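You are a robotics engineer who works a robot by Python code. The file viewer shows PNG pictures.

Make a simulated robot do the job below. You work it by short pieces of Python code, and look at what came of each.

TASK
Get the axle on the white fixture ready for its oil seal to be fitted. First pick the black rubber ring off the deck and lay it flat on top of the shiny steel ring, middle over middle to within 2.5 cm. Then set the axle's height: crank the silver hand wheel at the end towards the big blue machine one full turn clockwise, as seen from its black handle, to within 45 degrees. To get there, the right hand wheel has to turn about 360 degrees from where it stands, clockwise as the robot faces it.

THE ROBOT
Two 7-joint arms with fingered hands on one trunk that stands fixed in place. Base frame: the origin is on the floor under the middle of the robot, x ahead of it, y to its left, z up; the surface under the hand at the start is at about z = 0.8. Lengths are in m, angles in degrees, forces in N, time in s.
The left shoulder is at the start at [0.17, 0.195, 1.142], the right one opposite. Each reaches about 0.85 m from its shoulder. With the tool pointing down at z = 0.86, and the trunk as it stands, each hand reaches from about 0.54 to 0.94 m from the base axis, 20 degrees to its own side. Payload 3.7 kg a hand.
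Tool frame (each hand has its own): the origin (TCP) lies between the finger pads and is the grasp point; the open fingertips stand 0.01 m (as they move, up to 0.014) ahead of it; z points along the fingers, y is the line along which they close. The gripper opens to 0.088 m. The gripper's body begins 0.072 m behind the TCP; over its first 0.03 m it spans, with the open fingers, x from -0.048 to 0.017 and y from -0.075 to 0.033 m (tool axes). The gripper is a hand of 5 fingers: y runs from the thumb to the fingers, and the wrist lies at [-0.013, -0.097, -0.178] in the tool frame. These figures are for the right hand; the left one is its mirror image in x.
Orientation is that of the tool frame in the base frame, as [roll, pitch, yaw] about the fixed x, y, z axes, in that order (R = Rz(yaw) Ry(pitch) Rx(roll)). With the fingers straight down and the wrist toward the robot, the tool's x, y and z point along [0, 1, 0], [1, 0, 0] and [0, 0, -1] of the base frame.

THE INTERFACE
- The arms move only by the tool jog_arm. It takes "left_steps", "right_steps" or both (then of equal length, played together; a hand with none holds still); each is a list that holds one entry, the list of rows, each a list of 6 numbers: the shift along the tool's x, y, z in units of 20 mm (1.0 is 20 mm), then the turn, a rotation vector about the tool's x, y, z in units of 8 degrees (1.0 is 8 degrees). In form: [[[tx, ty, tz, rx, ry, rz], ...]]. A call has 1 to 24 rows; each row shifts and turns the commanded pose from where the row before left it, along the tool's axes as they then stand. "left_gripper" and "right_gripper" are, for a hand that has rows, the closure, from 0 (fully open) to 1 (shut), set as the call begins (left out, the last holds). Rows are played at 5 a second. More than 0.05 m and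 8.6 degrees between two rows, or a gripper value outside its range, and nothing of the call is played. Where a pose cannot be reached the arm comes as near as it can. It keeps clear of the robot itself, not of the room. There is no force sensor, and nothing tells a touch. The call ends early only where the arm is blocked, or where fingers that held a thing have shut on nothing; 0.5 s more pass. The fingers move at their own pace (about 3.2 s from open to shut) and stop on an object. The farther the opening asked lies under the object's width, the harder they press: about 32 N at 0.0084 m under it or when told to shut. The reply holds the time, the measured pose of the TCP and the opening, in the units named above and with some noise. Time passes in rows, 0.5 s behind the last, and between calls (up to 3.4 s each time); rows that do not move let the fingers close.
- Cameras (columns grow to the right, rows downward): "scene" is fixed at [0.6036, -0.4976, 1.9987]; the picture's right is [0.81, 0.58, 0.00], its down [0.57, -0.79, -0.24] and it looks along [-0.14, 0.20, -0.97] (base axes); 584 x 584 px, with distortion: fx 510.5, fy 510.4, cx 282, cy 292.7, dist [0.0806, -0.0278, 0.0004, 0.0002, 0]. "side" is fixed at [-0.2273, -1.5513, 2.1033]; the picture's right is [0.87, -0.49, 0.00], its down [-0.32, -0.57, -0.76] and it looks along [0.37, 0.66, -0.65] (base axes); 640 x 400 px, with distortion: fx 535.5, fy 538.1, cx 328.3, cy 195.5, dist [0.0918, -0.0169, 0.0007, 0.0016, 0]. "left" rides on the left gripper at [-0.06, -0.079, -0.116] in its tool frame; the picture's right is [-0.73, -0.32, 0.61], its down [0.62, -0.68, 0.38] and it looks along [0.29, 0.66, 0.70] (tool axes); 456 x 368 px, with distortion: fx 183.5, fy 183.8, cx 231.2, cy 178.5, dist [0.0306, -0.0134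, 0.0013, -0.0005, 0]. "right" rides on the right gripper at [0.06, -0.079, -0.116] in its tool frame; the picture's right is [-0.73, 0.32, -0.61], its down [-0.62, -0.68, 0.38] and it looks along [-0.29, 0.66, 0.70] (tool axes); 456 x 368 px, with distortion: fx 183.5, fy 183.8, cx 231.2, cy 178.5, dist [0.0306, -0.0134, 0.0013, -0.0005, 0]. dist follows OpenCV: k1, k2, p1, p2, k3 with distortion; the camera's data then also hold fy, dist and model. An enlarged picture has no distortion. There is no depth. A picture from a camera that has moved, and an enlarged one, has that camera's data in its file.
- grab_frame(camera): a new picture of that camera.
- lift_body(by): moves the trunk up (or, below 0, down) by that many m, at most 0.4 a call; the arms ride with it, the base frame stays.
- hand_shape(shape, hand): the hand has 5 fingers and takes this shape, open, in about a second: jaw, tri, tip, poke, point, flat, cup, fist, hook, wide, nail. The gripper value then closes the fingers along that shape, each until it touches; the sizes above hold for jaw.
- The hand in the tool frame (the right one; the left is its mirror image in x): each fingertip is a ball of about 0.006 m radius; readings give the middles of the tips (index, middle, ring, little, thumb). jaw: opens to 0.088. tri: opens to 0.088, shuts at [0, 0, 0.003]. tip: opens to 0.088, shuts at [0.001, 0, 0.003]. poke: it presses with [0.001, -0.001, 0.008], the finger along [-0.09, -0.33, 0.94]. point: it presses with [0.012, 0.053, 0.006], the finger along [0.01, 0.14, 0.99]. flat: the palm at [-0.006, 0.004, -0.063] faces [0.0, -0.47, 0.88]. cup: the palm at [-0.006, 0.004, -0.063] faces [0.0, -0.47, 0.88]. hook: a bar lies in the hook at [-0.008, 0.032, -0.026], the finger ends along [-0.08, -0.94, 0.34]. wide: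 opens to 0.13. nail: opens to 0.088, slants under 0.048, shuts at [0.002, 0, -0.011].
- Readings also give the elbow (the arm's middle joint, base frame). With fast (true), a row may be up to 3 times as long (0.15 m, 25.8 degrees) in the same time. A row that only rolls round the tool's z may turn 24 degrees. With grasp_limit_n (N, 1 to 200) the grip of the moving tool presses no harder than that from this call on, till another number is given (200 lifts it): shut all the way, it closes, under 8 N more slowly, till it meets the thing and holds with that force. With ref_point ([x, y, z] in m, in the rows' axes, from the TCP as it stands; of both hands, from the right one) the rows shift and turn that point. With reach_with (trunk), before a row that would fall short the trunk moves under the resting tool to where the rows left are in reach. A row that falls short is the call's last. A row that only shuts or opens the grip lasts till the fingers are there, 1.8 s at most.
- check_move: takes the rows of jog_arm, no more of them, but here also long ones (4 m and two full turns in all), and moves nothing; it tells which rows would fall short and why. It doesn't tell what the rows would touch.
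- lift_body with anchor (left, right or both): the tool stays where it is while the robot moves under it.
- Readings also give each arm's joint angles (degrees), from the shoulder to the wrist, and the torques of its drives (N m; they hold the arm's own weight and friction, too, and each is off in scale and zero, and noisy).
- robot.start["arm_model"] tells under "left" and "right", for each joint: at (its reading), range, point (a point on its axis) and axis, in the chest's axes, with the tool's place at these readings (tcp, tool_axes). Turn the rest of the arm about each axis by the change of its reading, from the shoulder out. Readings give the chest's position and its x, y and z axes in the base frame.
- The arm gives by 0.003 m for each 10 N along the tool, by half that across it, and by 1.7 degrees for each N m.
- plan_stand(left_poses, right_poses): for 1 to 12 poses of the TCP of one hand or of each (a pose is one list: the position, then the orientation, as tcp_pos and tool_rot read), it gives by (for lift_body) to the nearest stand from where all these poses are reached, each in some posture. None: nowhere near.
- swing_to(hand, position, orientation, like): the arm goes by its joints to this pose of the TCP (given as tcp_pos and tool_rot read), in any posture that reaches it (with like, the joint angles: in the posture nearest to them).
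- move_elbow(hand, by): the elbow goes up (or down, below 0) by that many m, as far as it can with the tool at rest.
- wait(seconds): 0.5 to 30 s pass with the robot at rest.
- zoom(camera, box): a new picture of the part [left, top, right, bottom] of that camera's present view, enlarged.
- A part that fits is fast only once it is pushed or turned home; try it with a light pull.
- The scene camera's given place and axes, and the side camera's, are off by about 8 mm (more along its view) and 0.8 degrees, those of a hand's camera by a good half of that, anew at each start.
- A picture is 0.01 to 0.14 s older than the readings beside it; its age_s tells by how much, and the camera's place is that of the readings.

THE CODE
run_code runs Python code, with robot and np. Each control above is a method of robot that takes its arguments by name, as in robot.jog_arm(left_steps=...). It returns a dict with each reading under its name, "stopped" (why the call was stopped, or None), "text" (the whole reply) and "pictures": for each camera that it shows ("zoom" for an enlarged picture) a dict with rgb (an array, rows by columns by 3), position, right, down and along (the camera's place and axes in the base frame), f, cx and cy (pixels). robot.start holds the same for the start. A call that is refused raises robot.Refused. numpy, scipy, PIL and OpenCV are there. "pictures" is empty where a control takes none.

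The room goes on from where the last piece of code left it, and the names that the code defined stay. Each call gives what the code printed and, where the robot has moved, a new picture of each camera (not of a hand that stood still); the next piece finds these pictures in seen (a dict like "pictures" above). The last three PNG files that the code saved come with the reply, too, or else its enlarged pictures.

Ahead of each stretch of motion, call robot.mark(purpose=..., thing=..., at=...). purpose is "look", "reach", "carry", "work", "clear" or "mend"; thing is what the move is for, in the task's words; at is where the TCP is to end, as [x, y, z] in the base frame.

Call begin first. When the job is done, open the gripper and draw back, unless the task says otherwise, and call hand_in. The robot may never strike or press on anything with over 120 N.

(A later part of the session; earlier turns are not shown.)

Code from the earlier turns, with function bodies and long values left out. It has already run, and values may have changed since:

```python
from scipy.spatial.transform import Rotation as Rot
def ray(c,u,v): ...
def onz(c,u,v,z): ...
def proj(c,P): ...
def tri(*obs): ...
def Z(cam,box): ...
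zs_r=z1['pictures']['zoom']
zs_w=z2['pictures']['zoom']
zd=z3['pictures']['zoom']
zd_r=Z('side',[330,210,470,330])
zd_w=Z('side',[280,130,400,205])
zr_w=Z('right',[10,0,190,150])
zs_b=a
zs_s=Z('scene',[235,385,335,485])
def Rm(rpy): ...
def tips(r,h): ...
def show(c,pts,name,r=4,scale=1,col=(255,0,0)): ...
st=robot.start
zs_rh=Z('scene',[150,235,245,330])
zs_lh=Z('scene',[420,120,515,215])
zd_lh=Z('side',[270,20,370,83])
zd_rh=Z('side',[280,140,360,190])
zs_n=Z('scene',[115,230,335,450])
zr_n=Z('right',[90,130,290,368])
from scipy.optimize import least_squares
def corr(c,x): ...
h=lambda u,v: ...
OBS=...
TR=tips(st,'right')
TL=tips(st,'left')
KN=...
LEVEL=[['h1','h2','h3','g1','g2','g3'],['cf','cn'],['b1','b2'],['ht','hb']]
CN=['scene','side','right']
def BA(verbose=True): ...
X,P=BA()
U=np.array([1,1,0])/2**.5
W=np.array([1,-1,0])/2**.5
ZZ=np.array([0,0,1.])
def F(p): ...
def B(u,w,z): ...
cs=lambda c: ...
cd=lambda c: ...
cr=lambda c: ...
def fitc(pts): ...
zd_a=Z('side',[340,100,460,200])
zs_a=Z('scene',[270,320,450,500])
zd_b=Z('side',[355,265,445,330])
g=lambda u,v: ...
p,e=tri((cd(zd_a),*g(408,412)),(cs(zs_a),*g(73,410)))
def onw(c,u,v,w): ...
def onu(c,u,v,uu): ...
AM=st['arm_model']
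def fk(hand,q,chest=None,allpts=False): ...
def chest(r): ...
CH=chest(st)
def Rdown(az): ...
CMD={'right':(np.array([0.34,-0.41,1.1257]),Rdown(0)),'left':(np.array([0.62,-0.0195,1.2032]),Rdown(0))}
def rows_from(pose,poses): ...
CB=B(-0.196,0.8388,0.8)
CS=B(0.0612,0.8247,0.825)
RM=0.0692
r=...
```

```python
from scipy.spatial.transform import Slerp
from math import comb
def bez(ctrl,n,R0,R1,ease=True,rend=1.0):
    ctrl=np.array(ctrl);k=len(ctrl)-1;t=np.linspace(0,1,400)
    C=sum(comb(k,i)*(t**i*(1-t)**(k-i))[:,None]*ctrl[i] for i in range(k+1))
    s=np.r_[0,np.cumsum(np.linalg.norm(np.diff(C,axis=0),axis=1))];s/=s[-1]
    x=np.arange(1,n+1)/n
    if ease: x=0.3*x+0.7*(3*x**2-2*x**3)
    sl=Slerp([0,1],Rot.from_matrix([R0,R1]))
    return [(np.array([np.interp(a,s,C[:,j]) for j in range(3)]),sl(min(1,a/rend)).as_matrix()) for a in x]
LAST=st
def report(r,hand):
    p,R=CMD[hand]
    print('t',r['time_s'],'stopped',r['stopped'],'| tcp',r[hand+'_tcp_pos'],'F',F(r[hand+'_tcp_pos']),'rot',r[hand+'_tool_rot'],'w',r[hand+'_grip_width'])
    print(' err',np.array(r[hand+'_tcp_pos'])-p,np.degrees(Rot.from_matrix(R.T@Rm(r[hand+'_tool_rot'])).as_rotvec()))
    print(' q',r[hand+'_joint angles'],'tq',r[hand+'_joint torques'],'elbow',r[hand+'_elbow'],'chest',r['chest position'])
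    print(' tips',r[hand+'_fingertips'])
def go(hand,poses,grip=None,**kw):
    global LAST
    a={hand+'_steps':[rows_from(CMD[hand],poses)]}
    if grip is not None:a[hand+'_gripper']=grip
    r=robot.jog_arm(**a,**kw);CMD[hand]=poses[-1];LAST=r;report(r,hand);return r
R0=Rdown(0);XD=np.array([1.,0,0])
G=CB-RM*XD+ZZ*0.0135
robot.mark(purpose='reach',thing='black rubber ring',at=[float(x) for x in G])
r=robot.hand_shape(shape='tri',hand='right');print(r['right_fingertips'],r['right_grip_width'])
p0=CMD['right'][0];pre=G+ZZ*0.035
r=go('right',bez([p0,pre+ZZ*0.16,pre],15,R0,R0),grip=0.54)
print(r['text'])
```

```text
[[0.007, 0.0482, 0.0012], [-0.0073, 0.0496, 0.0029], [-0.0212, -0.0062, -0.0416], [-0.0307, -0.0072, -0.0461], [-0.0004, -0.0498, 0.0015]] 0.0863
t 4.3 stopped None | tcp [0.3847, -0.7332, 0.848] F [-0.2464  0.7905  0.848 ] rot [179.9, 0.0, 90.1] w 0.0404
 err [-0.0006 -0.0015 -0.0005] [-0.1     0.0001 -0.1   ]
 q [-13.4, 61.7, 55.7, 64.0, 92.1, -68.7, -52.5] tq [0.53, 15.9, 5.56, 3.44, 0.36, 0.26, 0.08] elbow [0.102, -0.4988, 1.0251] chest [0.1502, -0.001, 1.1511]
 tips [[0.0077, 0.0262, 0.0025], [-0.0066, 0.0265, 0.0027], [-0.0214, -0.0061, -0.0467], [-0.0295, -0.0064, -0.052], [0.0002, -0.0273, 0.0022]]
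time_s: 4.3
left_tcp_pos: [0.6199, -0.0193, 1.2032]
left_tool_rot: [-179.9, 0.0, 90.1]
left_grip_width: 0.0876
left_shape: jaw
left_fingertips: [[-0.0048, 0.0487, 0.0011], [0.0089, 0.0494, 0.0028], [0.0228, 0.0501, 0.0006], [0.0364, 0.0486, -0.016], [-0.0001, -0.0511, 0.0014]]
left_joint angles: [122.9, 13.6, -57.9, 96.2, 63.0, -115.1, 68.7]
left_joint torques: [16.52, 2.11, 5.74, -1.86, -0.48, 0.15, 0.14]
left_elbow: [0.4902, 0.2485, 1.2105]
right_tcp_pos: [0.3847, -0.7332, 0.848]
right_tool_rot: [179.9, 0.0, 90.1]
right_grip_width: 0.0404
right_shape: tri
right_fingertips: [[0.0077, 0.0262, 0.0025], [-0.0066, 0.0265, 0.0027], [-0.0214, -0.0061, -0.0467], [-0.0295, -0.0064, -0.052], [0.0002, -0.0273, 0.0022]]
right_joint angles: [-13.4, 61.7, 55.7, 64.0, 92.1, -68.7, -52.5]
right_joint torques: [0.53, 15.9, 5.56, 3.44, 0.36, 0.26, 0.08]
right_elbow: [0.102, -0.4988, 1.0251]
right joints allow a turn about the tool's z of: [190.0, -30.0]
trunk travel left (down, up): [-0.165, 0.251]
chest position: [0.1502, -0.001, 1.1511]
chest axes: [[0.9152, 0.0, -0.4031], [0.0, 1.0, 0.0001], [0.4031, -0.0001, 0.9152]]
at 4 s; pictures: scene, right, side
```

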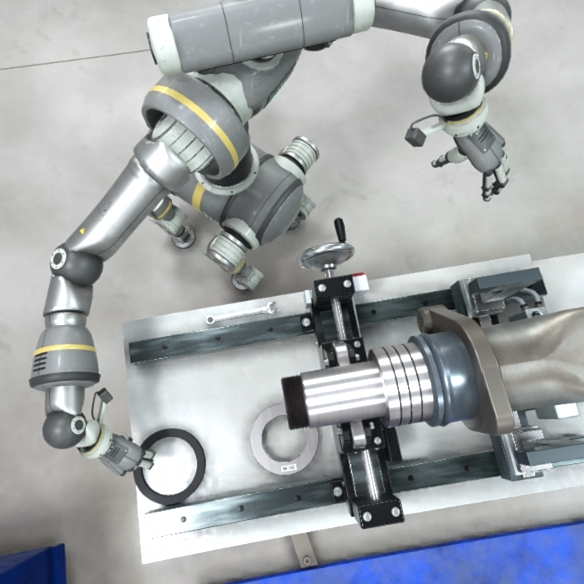

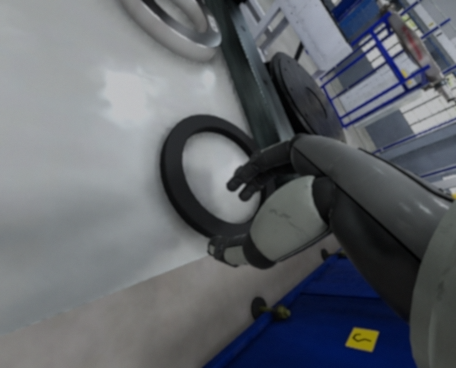

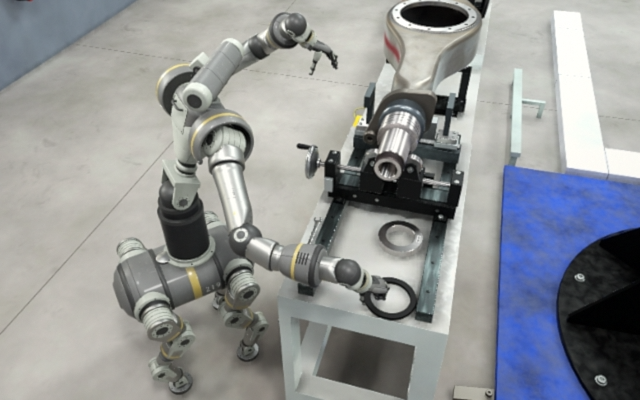

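```python
def circ(c,r,a=U,b=W,n=36): t=np.linspace(0,2*np.pi,n,endpoint=False)[:,None];return c+r*(np.cos(t)*a+np.sin(t)*b)
zr2=Z('right',[130,100,330,280])
pts=np.r_[circ(CB+ZZ*0.0145,0.0778),circ(CB+ZZ*0.0145,0.0606),circ(CB,0.0778),tips(LAST,'right')]
show(cr(zr2),pts,'a.png',r=2,scale=2.5)
zd2=Z('side',[340,260,430,325]);show(cd(zd2),tips(LAST,'right'),'b.png',r=3,scale=1.5)
zd_w2=Z('side',[285,130,365,185]);show(cd(zd_w2),np.array([P['ht'],P['hb']]),'c.png',r=3,scale=1.5)
```

```text
at 4 s; pictures: a.png, b.png, c.png
```

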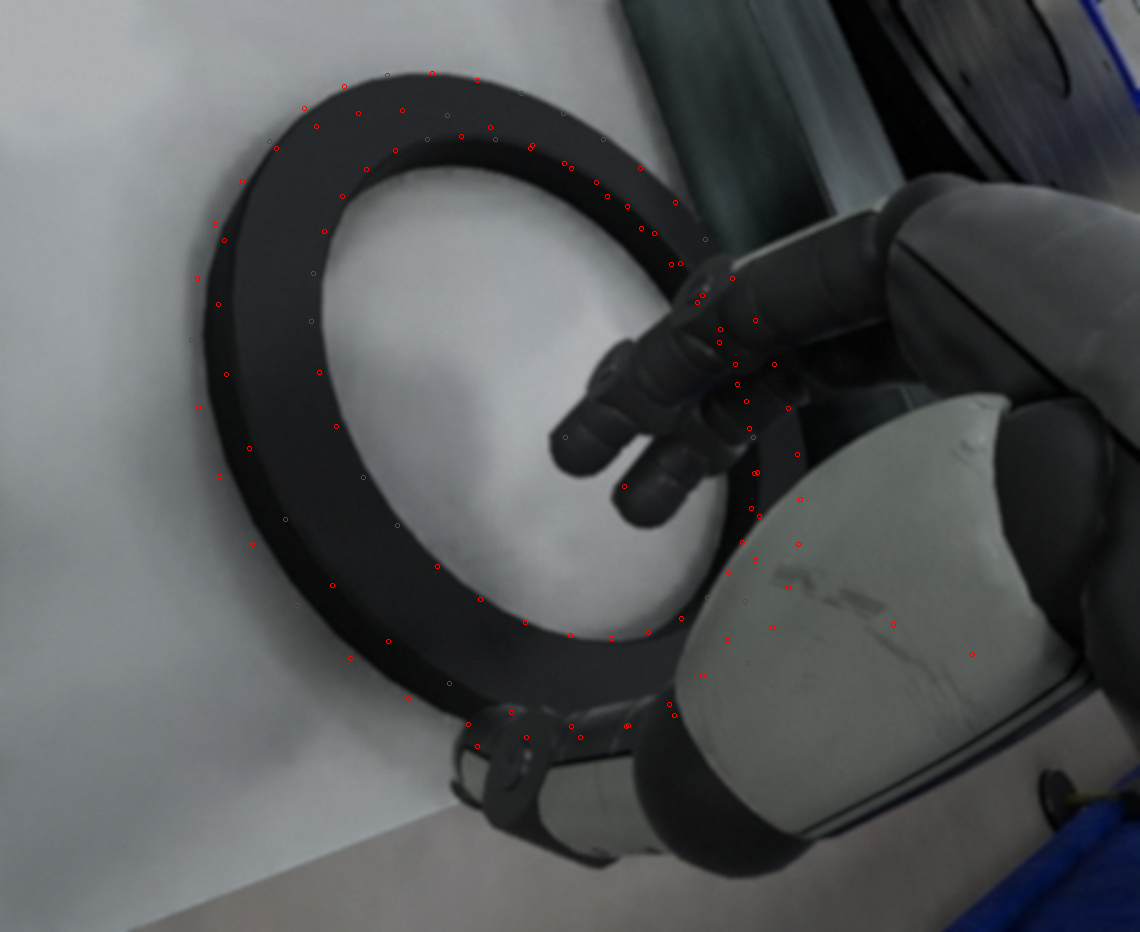

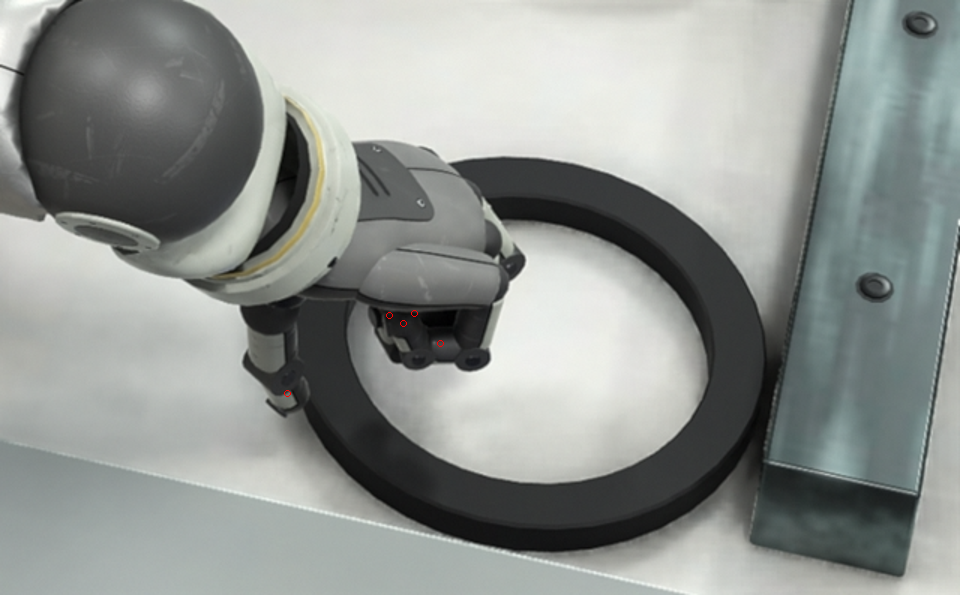

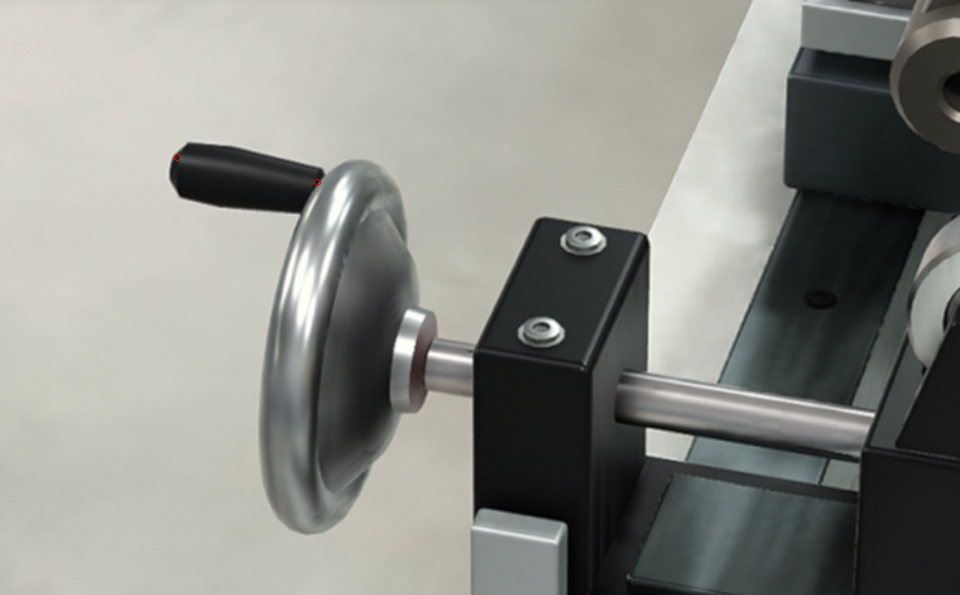

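```python
G=CB-RM*XD+ZZ*0.0112+np.array([0.0005,0,0])
robot.mark(purpose='reach',thing='black rubber ring',at=[float(x) for x in G])
r=go('right',bez([CMD['right'][0],G],4,R0,R0))
r=go('right',[(G,R0)],grip=1.0,grasp_limit_n=28)
zr3=Z('right',[130,100,330,280]);show(cr(zr3),None,'a.png',r=2,scale=2)
zd3=Z('side',[340,265,430,330]);show(cd(zd3),None,'b.png',r=3,scale=1.5)
```

```text
t 5.5 stopped None | tcp [0.3871, -0.734, 0.8106] F [-0.2453  0.7927  0.8106] rot [179.9, -0.1, 90.0] w 0.0404
 err [ 0.0013 -0.0023 -0.0006] [-0.1     0.1     0.0001]
 q [-8.7, 60.6, 49.1, 60.1, 92.7, -65.4, -56.3] tq [0.87, 17.34, 5.4, 3.34, 0.39, 0.25, 0.08] elbow [0.1086, -0.4975, 1.0113] chest [0.1502, -0.001, 1.1511]
 tips [[0.0077, 0.0262, 0.0025], [-0.0066, 0.0265, 0.0027], [-0.0214, -0.0061, -0.0467], [-0.0295, -0.0064, -0.052], [0.0002, -0.0273, 0.0022]]
t 7.6 stopped None | tcp [0.3868, -0.7343, 0.8109] F [-0.2457  0.7927  0.8109] rot [179.9, 0.0, 89.9] w 0.0096
 err [ 0.001  -0.0026 -0.0003] [-0.1    -0.0001  0.1   ]
 q [-8.7, 60.6, 49.2, 60.1, 92.6, -65.4, -56.2] tq [1.02, 16.83, 5.28, 3.64, 0.48, 0.07, 0.12] elbow [0.1086, -0.4975, 1.0113] chest [0.1501, -0.001, 1.1511]
 tips [[0.0064, 0.0108, 0.0037], [-0.005, 0.012, 0.0016], [-0.021, -0.006, -0.05], [-0.0301, -0.0074, -0.0544], [0.0016, -0.013, 0.0021]]
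at 8 s; pictures: scene, right, side, a.png, b.png
```

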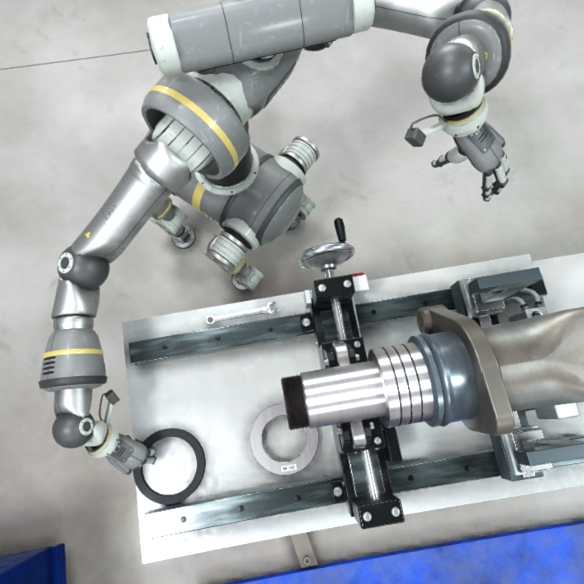

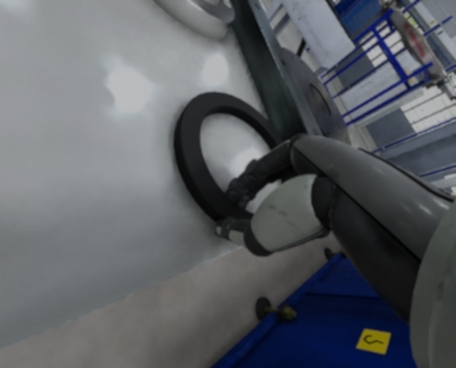

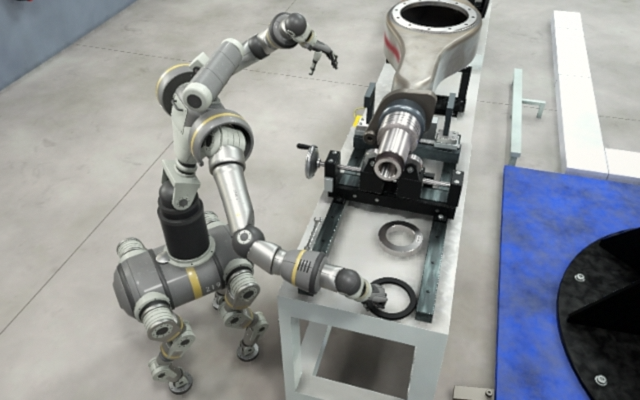

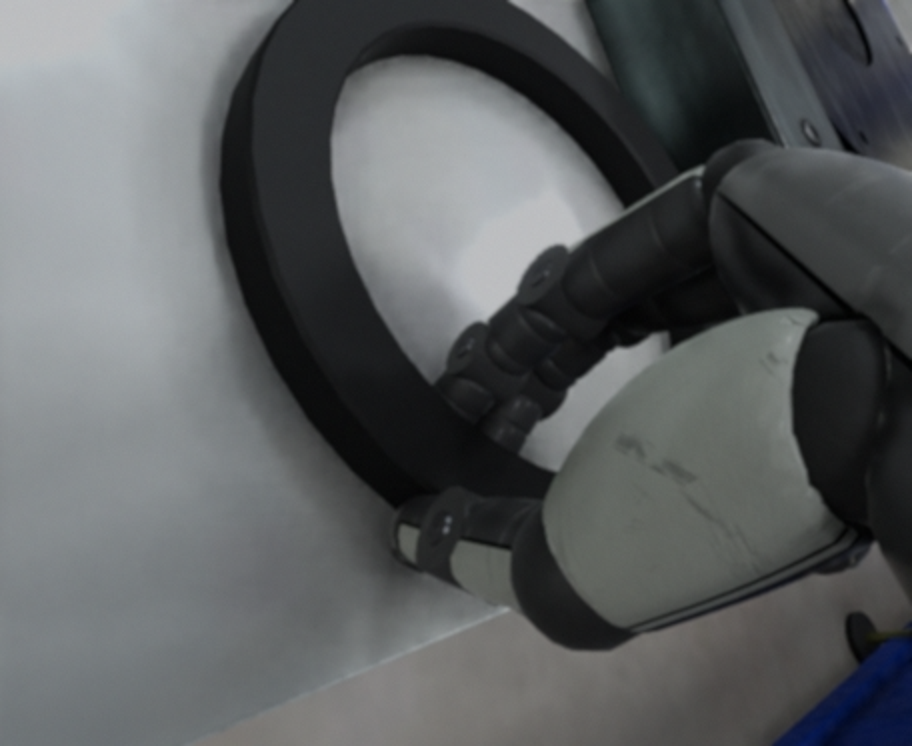

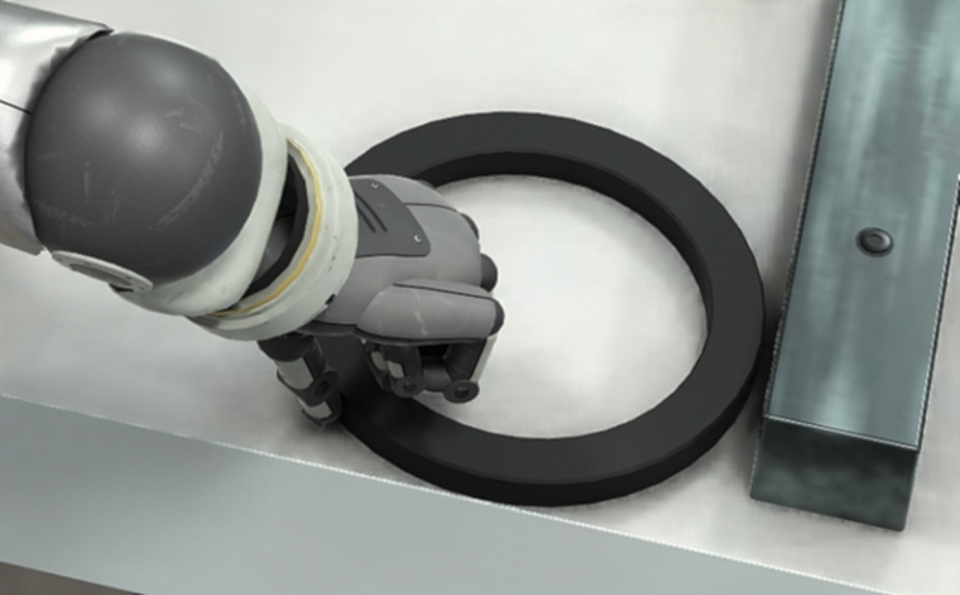

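```python
PL=CS-RM*XD+ZZ*0.0115
robot.mark(purpose='carry',thing='black rubber ring',at=[float(x) for x in PL])
p1=G+B(0.05,-0.012,0.06)
r=go('right',bez([G,G+B(0,-0.006,0.055),p1],7,R0,R0))
zr4=Z('right',[130,100,330,280]);show(cr(zr4),None,'a.png',r=2,scale=2)
tcp=np.array(r['right_tcp_pos']);cc=CB+(tcp-np.array([0.3868,-0.7343,0.8109]))
pts=np.r_[circ(cc+ZZ*0.0145,0.0778),circ(cc+ZZ*0.0145,0.0606)]
zd4=Z('side',[345,240,435,305]);show(cd(zd4),pts,'b.png',r=2,scale=1.5)
```

```text
t 9.5 stopped None | tcp [0.4133, -0.6873, 0.8718] F [-0.1937  0.7782  0.8718] rot [-179.8, -0.2, 90.0] w 0.01
 err [0.0006 0.0006 0.0006] [ 0.2     0.2    -0.0003]
 q [-18.2, 60.0, 58.5, 78.6, 88.9, -67.5, -39.5] tq [2.22, 14.55, 6.92, 3.23, 0.59, 0.45, 0.08] elbow [0.0846, -0.4962, 1.0234] chest [0.1517, 0.0008, 1.1492]
 tips [[0.006, 0.0116, 0.0037], [-0.005, 0.0124, 0.0032], [-0.0212, -0.0038, -0.0552], [-0.031, -0.0056, -0.0593], [0.0023, -0.0128, 0.0016]]
at 10 s; pictures: scene, right, side, a.png, b.png
```

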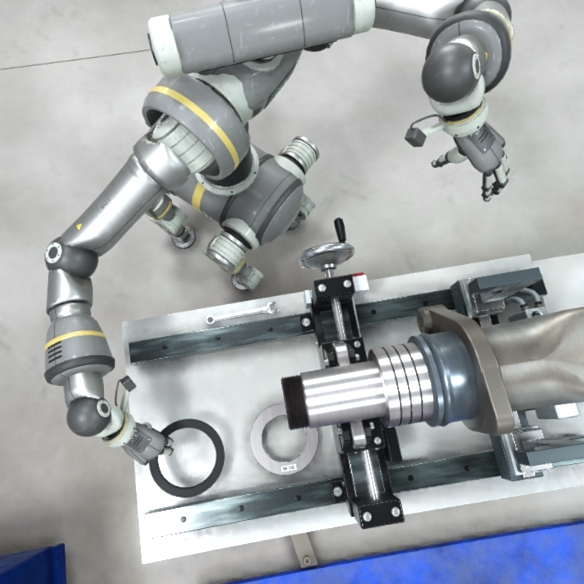

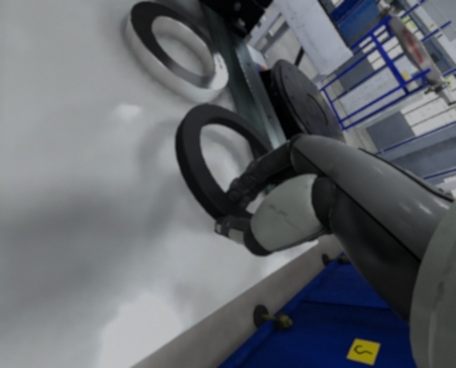

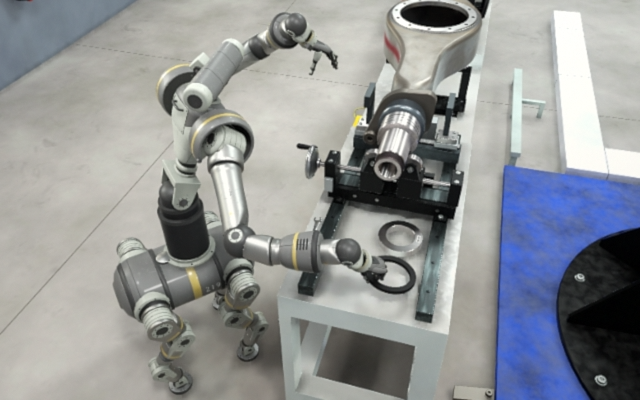

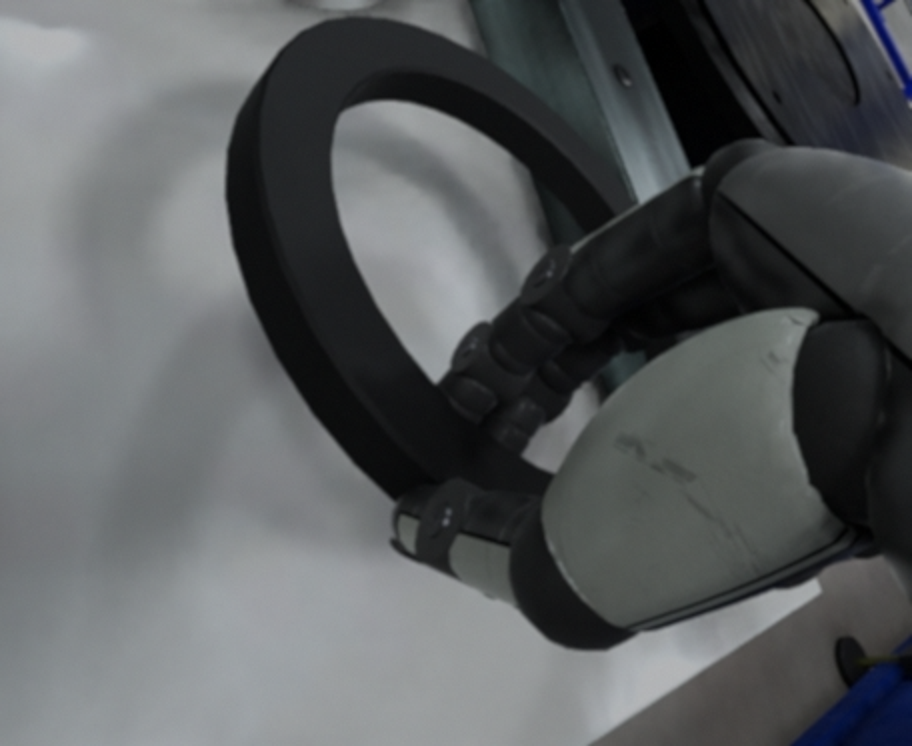

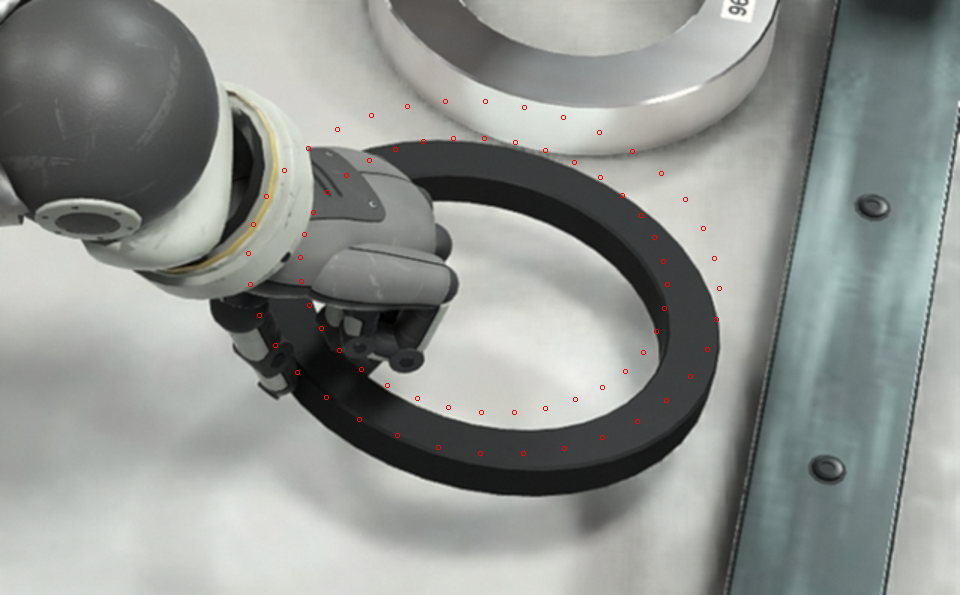

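```python
zs4=Z('scene',[135,405,240,510])
def fitring(obs,c0,n0=ZZ):
    def res(x):
        c=x[:3];n=np.array([x[3],x[4],1.]);n/=np.linalg.norm(n);r=[]
        for cam,uv,rad in obs:
            o,d=ray(cam,*uv);p=o+d*((c-o)@n)/(d@n);r.append(np.linalg.norm(p-c)-rad)
        return np.array(r)
    s=least_squares(res,np.r_[c0,n0[:2]]);n=np.r_[s.x[3:],1];return s.x[:3],n/np.linalg.norm(n),s.fun
RO,RI=0.0778,0.0606
obs=[(cd(zd4),g(*p),RO) for p in [(440,140),(560,163),(660,225),(718,325),(530,472),(400,436)]]+[(cd(zd4),g(*p),RI) for p in [(450,176),(530,430),(620,410),(670,325),(420,403)]]
obs+=[(cr(zr4),h(*p),RO) for p in [(355,17),(480,58),(580,140),(260,150)]]+[(cr(zr4),h(*p),RI) for p in [(331,160),(375,300),(400,70),(420,368)]]
c,n,f=fitring(obs,cc);print(c,n,np.degrees(np.arccos(n[2])),f, 'rel tcp',c-tcp)
a=np.cross(n,XD);a/=np.linalg.norm(a);b=np.cross(n,a)
pts=np.r_[circ(c,RO,a,b),circ(c,RI,a,b)]
show(cs(zs4),pts,'a.png',r=2,scale=1.5)
```

```text
[ 0.4818 -0.6888  0.8656] [0.1505 0.0128 0.9885] 8.689422469224247 [ 0.0002  0.0003 -0.0004 -0.0006  0.0012 -0.0009 -0.0008 -0.0003  0.0001  0.0001 -0.0014  0.0002  0.0003  0.     -0.0009 -0.0002  0.0005 -0.0001  0.0013] rel tcp [ 0.0685 -0.0015 -0.0062]
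at 10 s; pictures: a.png
```

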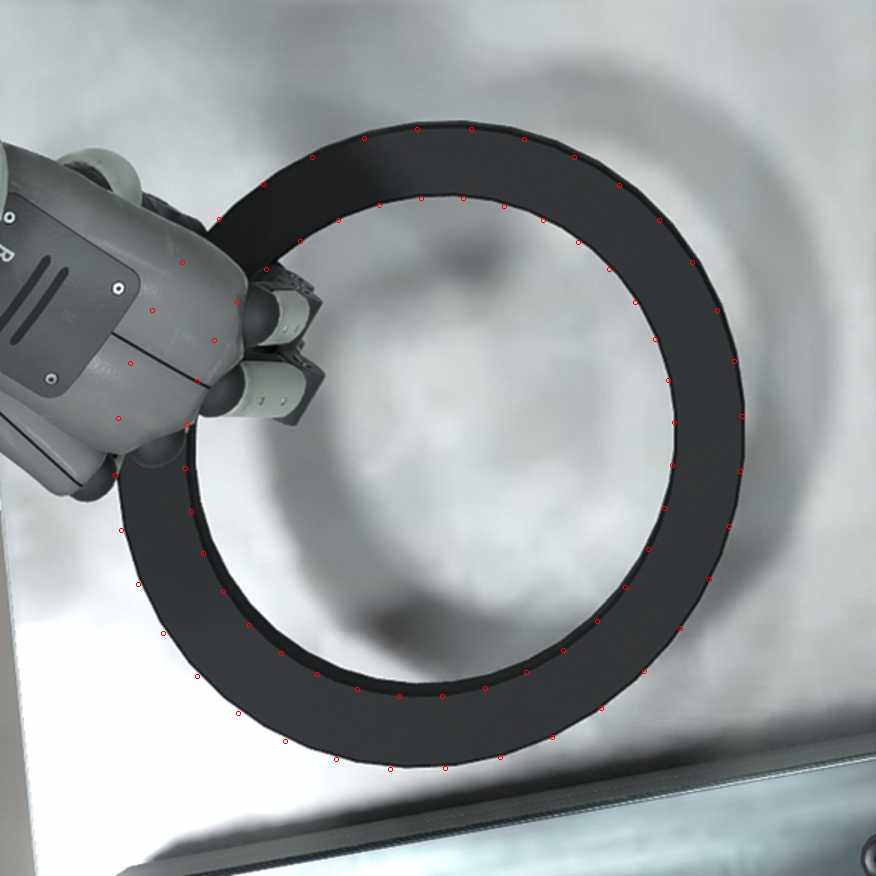

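```python
Ry=Rot.from_euler('y',-8,degrees=True).as_matrix();R1=Ry@R0
off=Ry@np.array([0.0683,-0.0008,-0.0062])
PL=CS+ZZ*0.0145-off;print(PL)
robot.mark(purpose='carry',thing='black rubber ring',at=[float(x) for x in PL])
r=go('right',bez([p1,p1+B(0.08,0,0.02),PL+B(-0.02,0,0.055),PL+ZZ*0.022],11,R0,R1,rend=0.7))
tcp=np.array(r['right_tcp_pos']);cc=tcp+off
pts=np.r_[circ(cc,RO),circ(cc,RI)]
zr5=Z('right',[130,90,330,270]);show(cr(zr5),np.r_[circ(CS,0.075),circ(CS,0.049)],'a.png',r=2,scale=2)
zd5=Z('side',[355,200,445,265]);show(cd(zd5),pts,'b.png',r=2,scale=1.5)
zs5=Z('scene',[230,385,335,490]);show(cs(zs5),pts,'c.png',r=2,scale=1.5)
```

```text
[ 0.5579 -0.5391  0.8361]
t 12.2 stopped None | tcp [0.5567, -0.5374, 0.8572] F [0.0136 0.7736 0.8572] rot [172.0, -0.1, 89.8] w 0.0104
 err [-0.0012  0.0017 -0.0009] [-0.0002  0.0712  0.212 ]
 q [-8.7, 67.5, 30.9, 99.2, 73.6, -44.5, -3.6] tq [6.1, 14.27, 7.78, 2.33, 0.14, 0.86, 0.05] elbow [0.132, -0.5055, 1.0332] chest [0.1512, 0.0009, 1.1497]
 tips [[0.006, 0.0116, 0.0037], [-0.0079, 0.013, 0.0032], [-0.0212, -0.0038, -0.0552], [-0.031, -0.0056, -0.0593], [-0.0008, -0.0118, 0.0017]]
at 12 s; pictures: scene, right, side, a.png, b.png, c.png
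```

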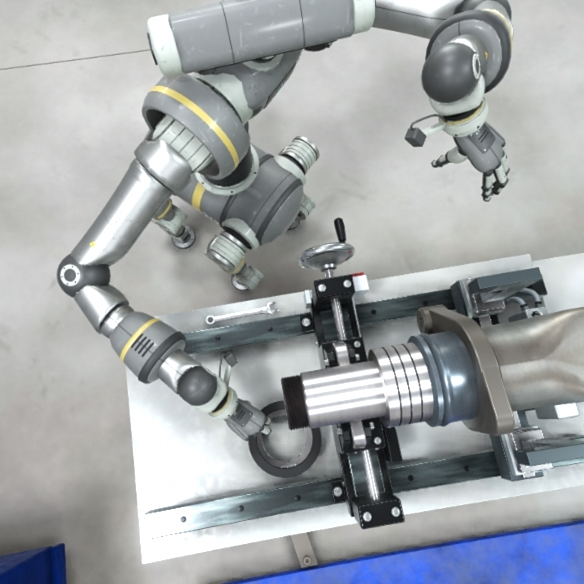

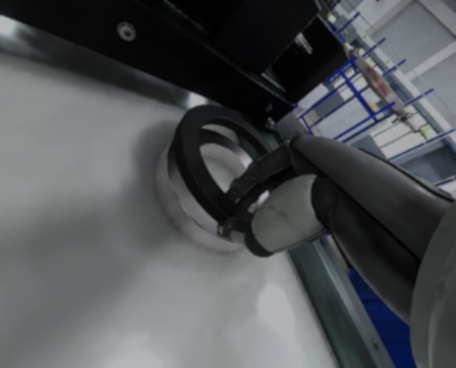

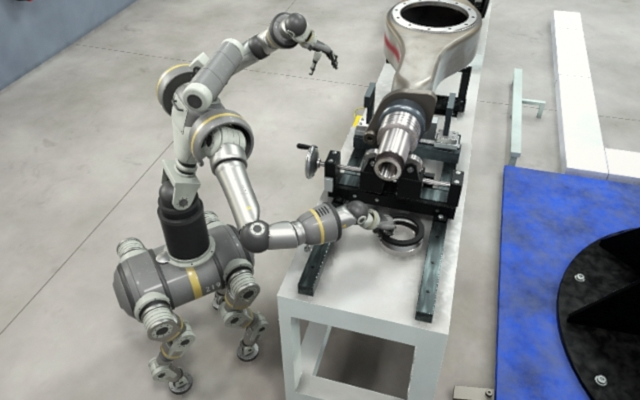

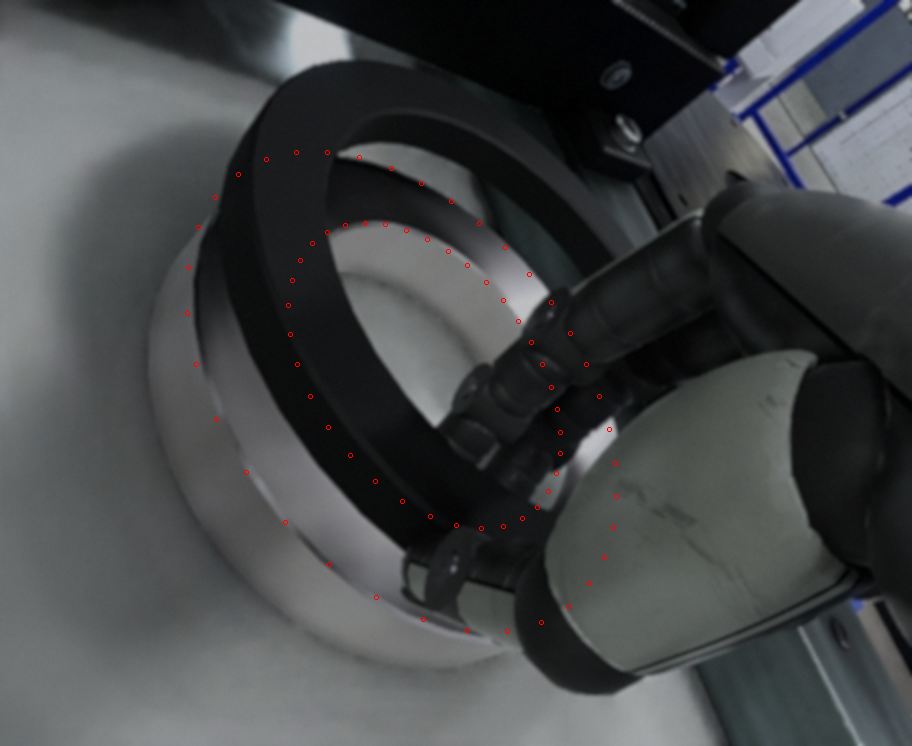

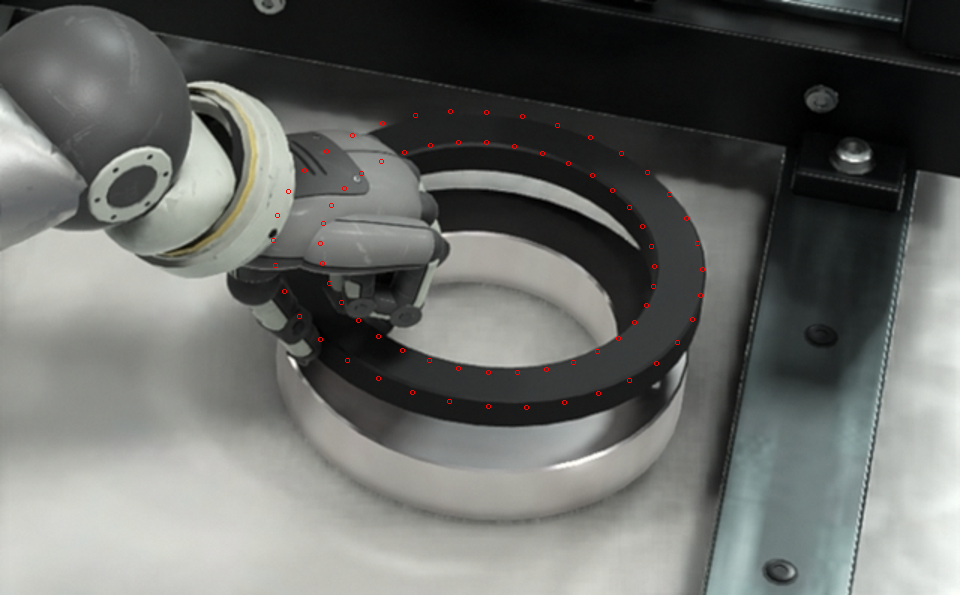

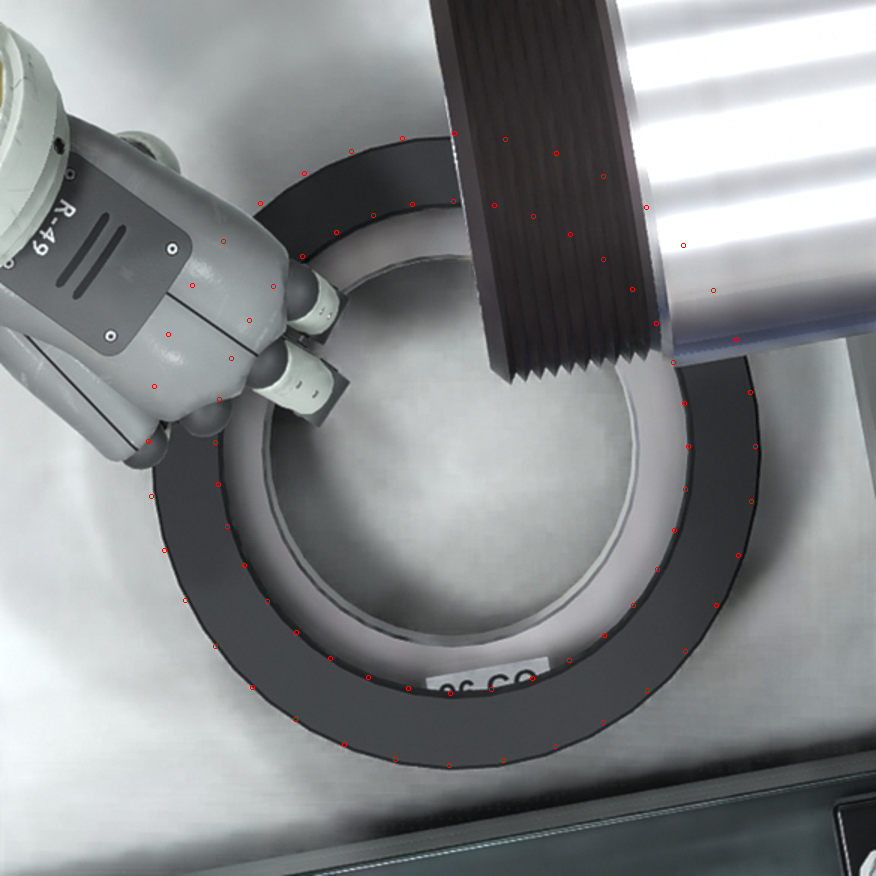

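```python
PL2=PL+np.array([0.0005,-0.0005,0.0003])
r=go('right',bez([CMD['right'][0],PL2],4,R1,R1))
robot.mark(purpose='clear',thing='black rubber ring',at=[float(x) for x in PL2])
r=go('right',[(PL2,R1)],grip=0.55)
zd6=Z('side',[355,200,445,265]);show(cd(zd6),None,'b.png',r=2,scale=1.5)
zs6=Z('scene',[230,385,335,490]);show(cs(zs6),None,'c.png',r=2,scale=1.5)
```

```text
t 13.4 stopped None | tcp [0.5589, -0.5396, 0.836] F [0.0136 0.7768 0.836 ] rot [171.9, -0.1, 89.8] w 0.0104
 err [ 0.0005 -0.     -0.0004] [-0.1002  0.071   0.212 ]
 q [-6.9, 67.3, 26.4, 97.1, 73.5, -41.3, -4.8] tq [4.82, 13.81, 7.52, 2.27, 0.11, 0.64, 0.01] elbow [0.1336, -0.5062, 1.0281] chest [0.1512, 0.001, 1.1497]
 tips [[0.006, 0.0114, 0.0042], [-0.0079, 0.013, 0.0032], [-0.0212, -0.0038, -0.0552], [-0.031, -0.0056, -0.0593], [-0.0025, -0.0119, 0.0023]]
t 15.1 stopped None | tcp [0.558, -0.5395, 0.8362] F [0.0131 0.776  0.8362] rot [172.1, 0.2, 89.9] w 0.0403
 err [-0.0004  0.0001 -0.0002] [ 0.1002 -0.2119  0.0714]
 q [-7.0, 67.5, 26.3, 97.2, 73.1, -41.4, -4.4] tq [4.57, 14.61, 6.9, 2.6, 0.02, 0.43, 0.1] elbow [0.1337, -0.5061, 1.0302] chest [0.1513, -0.0, 1.1496]
 tips [[0.0067, 0.0252, 0.0031], [-0.0075, 0.0259, 0.0035], [-0.0212, -0.0054, -0.0486], [-0.0298, -0.0066, -0.0515], [0.0001, -0.0261, 0.0021]]
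at 15 s; pictures: scene, right, side, b.png, c.png
```

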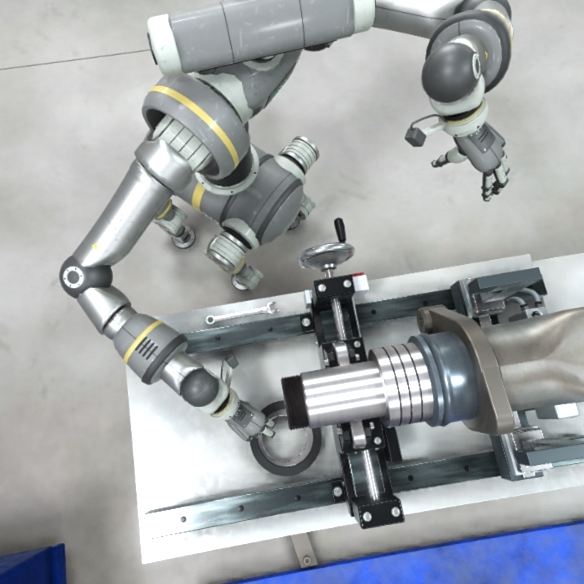

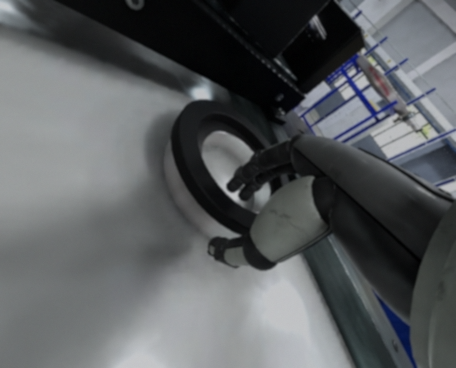

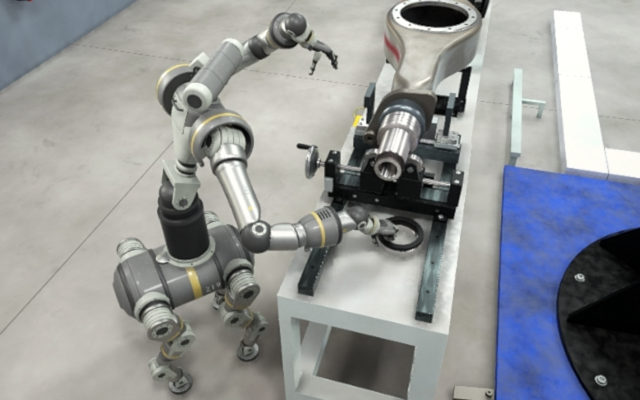

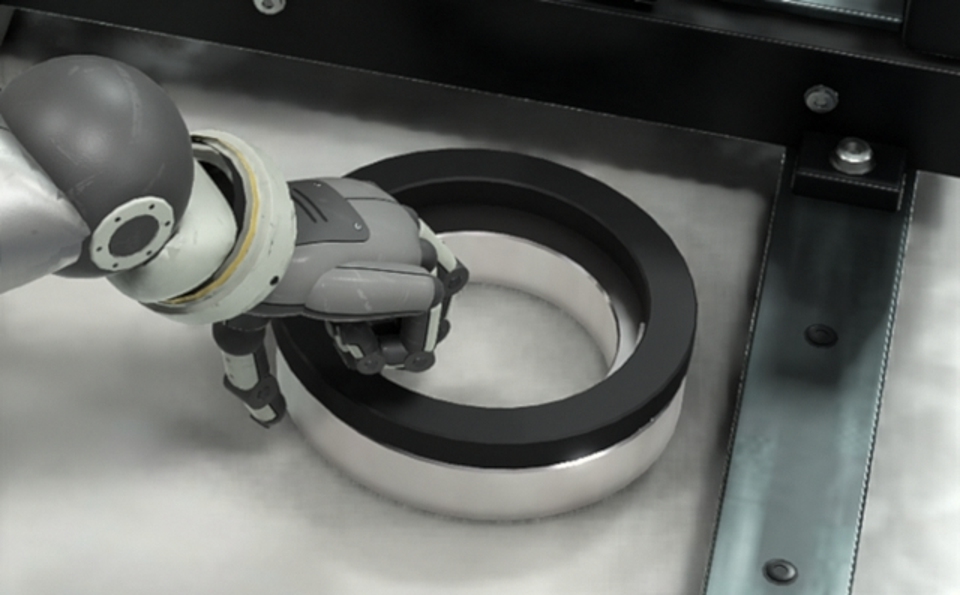

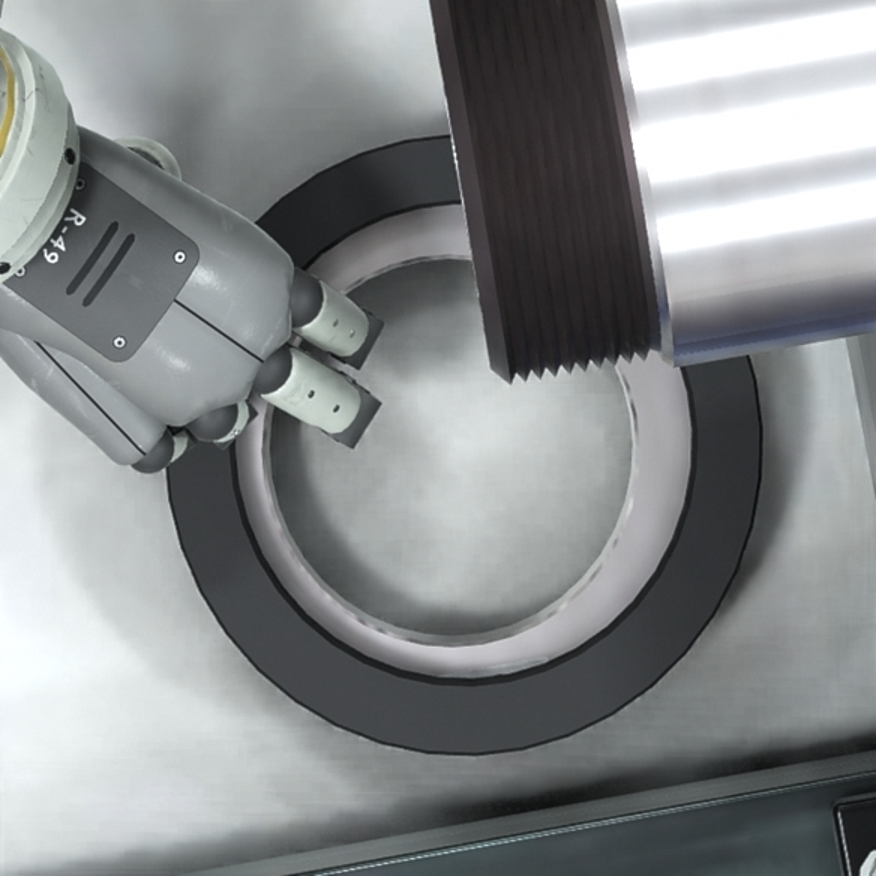

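```python
def tri2(obs):
    A=[];b=[]
    for c,uv in obs:
        o,d=ray(c,*uv);o=F(o)[[0,2]];d=F(d)[[0,2]];n=np.array([-d[1],d[0]]);n/=np.linalg.norm(n);A.append(n);b.append(n@o)
    A=np.array(A);b=np.array(b);s=np.linalg.lstsq(A,b,rcond=None)[0];return s,A@s-b
hs,e=tri2([(cd(zd_w2),g(220,176)),(cd(zd_w2),g(295,187)),(cs(zs_w),(289,120)),(cs(zs_w),(303,190)),(cr(zr_w),(70,78)),(cr(zr_w),(160,110))]);print(hs,e)
ax,e=tri2([(cd(zd_w2),g(450,367)),(cd(zd_w2),g(640,398)),(cs(zs_w),(241,357)),(cs(zs_w),(277,540)),(cr(zr_w),(280,231)),(cr(zr_w),(420,266))]);print(ax,e)
d=hs-ax;print('radius',np.linalg.norm(d),'angle from top toward +u',np.degrees(np.arctan2(d[0],d[1])))
for nm,c,uv in [('tip',cd(zd_w2),g(170,168)),('tip',cs(zs_w),(283,86)),('tip',cr(zr_w),(32,65)),('shoulder',cs(zs_w),(285,98)),('belly',cs(zs_w),(293,135)),('base',cs(zs_w),(305,197)),('base',cr(zr_w),(165,111))]:
    print(nm,F(onz(c,*uv,hs[1])))
print('dia',np.linalg.norm(onz(cs(zs_w),265,122,hs[1])-onz(cs(zs_w),312,116,hs[1])))
print('rim',F(onz(cs(zs_w),84,295,ax[1])),F(onz(cs(zs_w),366,245,ax[1])))
HC=B(ax[0],0.47,ax[1])
pts=np.r_[circ(HC,0.0625,U,ZZ),[B(hs[0],w,hs[1]) for w in np.arange(0.40,0.461,0.01)],[B(ax[0],w,ax[1]) for w in np.arange(0.47,0.65,0.01)]]
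show(cd(zd_w2),pts,'a.png',r=2,scale=1.5);show(cs(zs_w),pts,'b.png',r=2,scale=1.5);show(cr(zr_w),pts,'c.png',r=2,scale=2)
```

```text
[0.2471 0.9913] [ 0.0016  0.0012 -0.      0.0002 -0.0018 -0.0012]
[0.2122 0.9546] [ 0.0009  0.0005  0.0002  0.0002 -0.0016 -0.0001]
radius 0.05056568225755029 angle from top toward +u 43.598414079358164
tip [0.2442 0.4004 0.9913]
tip [0.2475 0.3997 0.9913]
tip [0.2499 0.4002 0.9913]
shoulder [0.2473 0.4052 0.9913]
belly [0.2475 0.4224 0.9913]
base [0.2471 0.4507 0.9913]
base [0.2495 0.452  0.9913]
dia 0.020399700216026807
rim [0.1497 0.4669 0.9546] [0.2756 0.465  0.9546]
at 15 s; pictures: a.png, b.png, c.png
```

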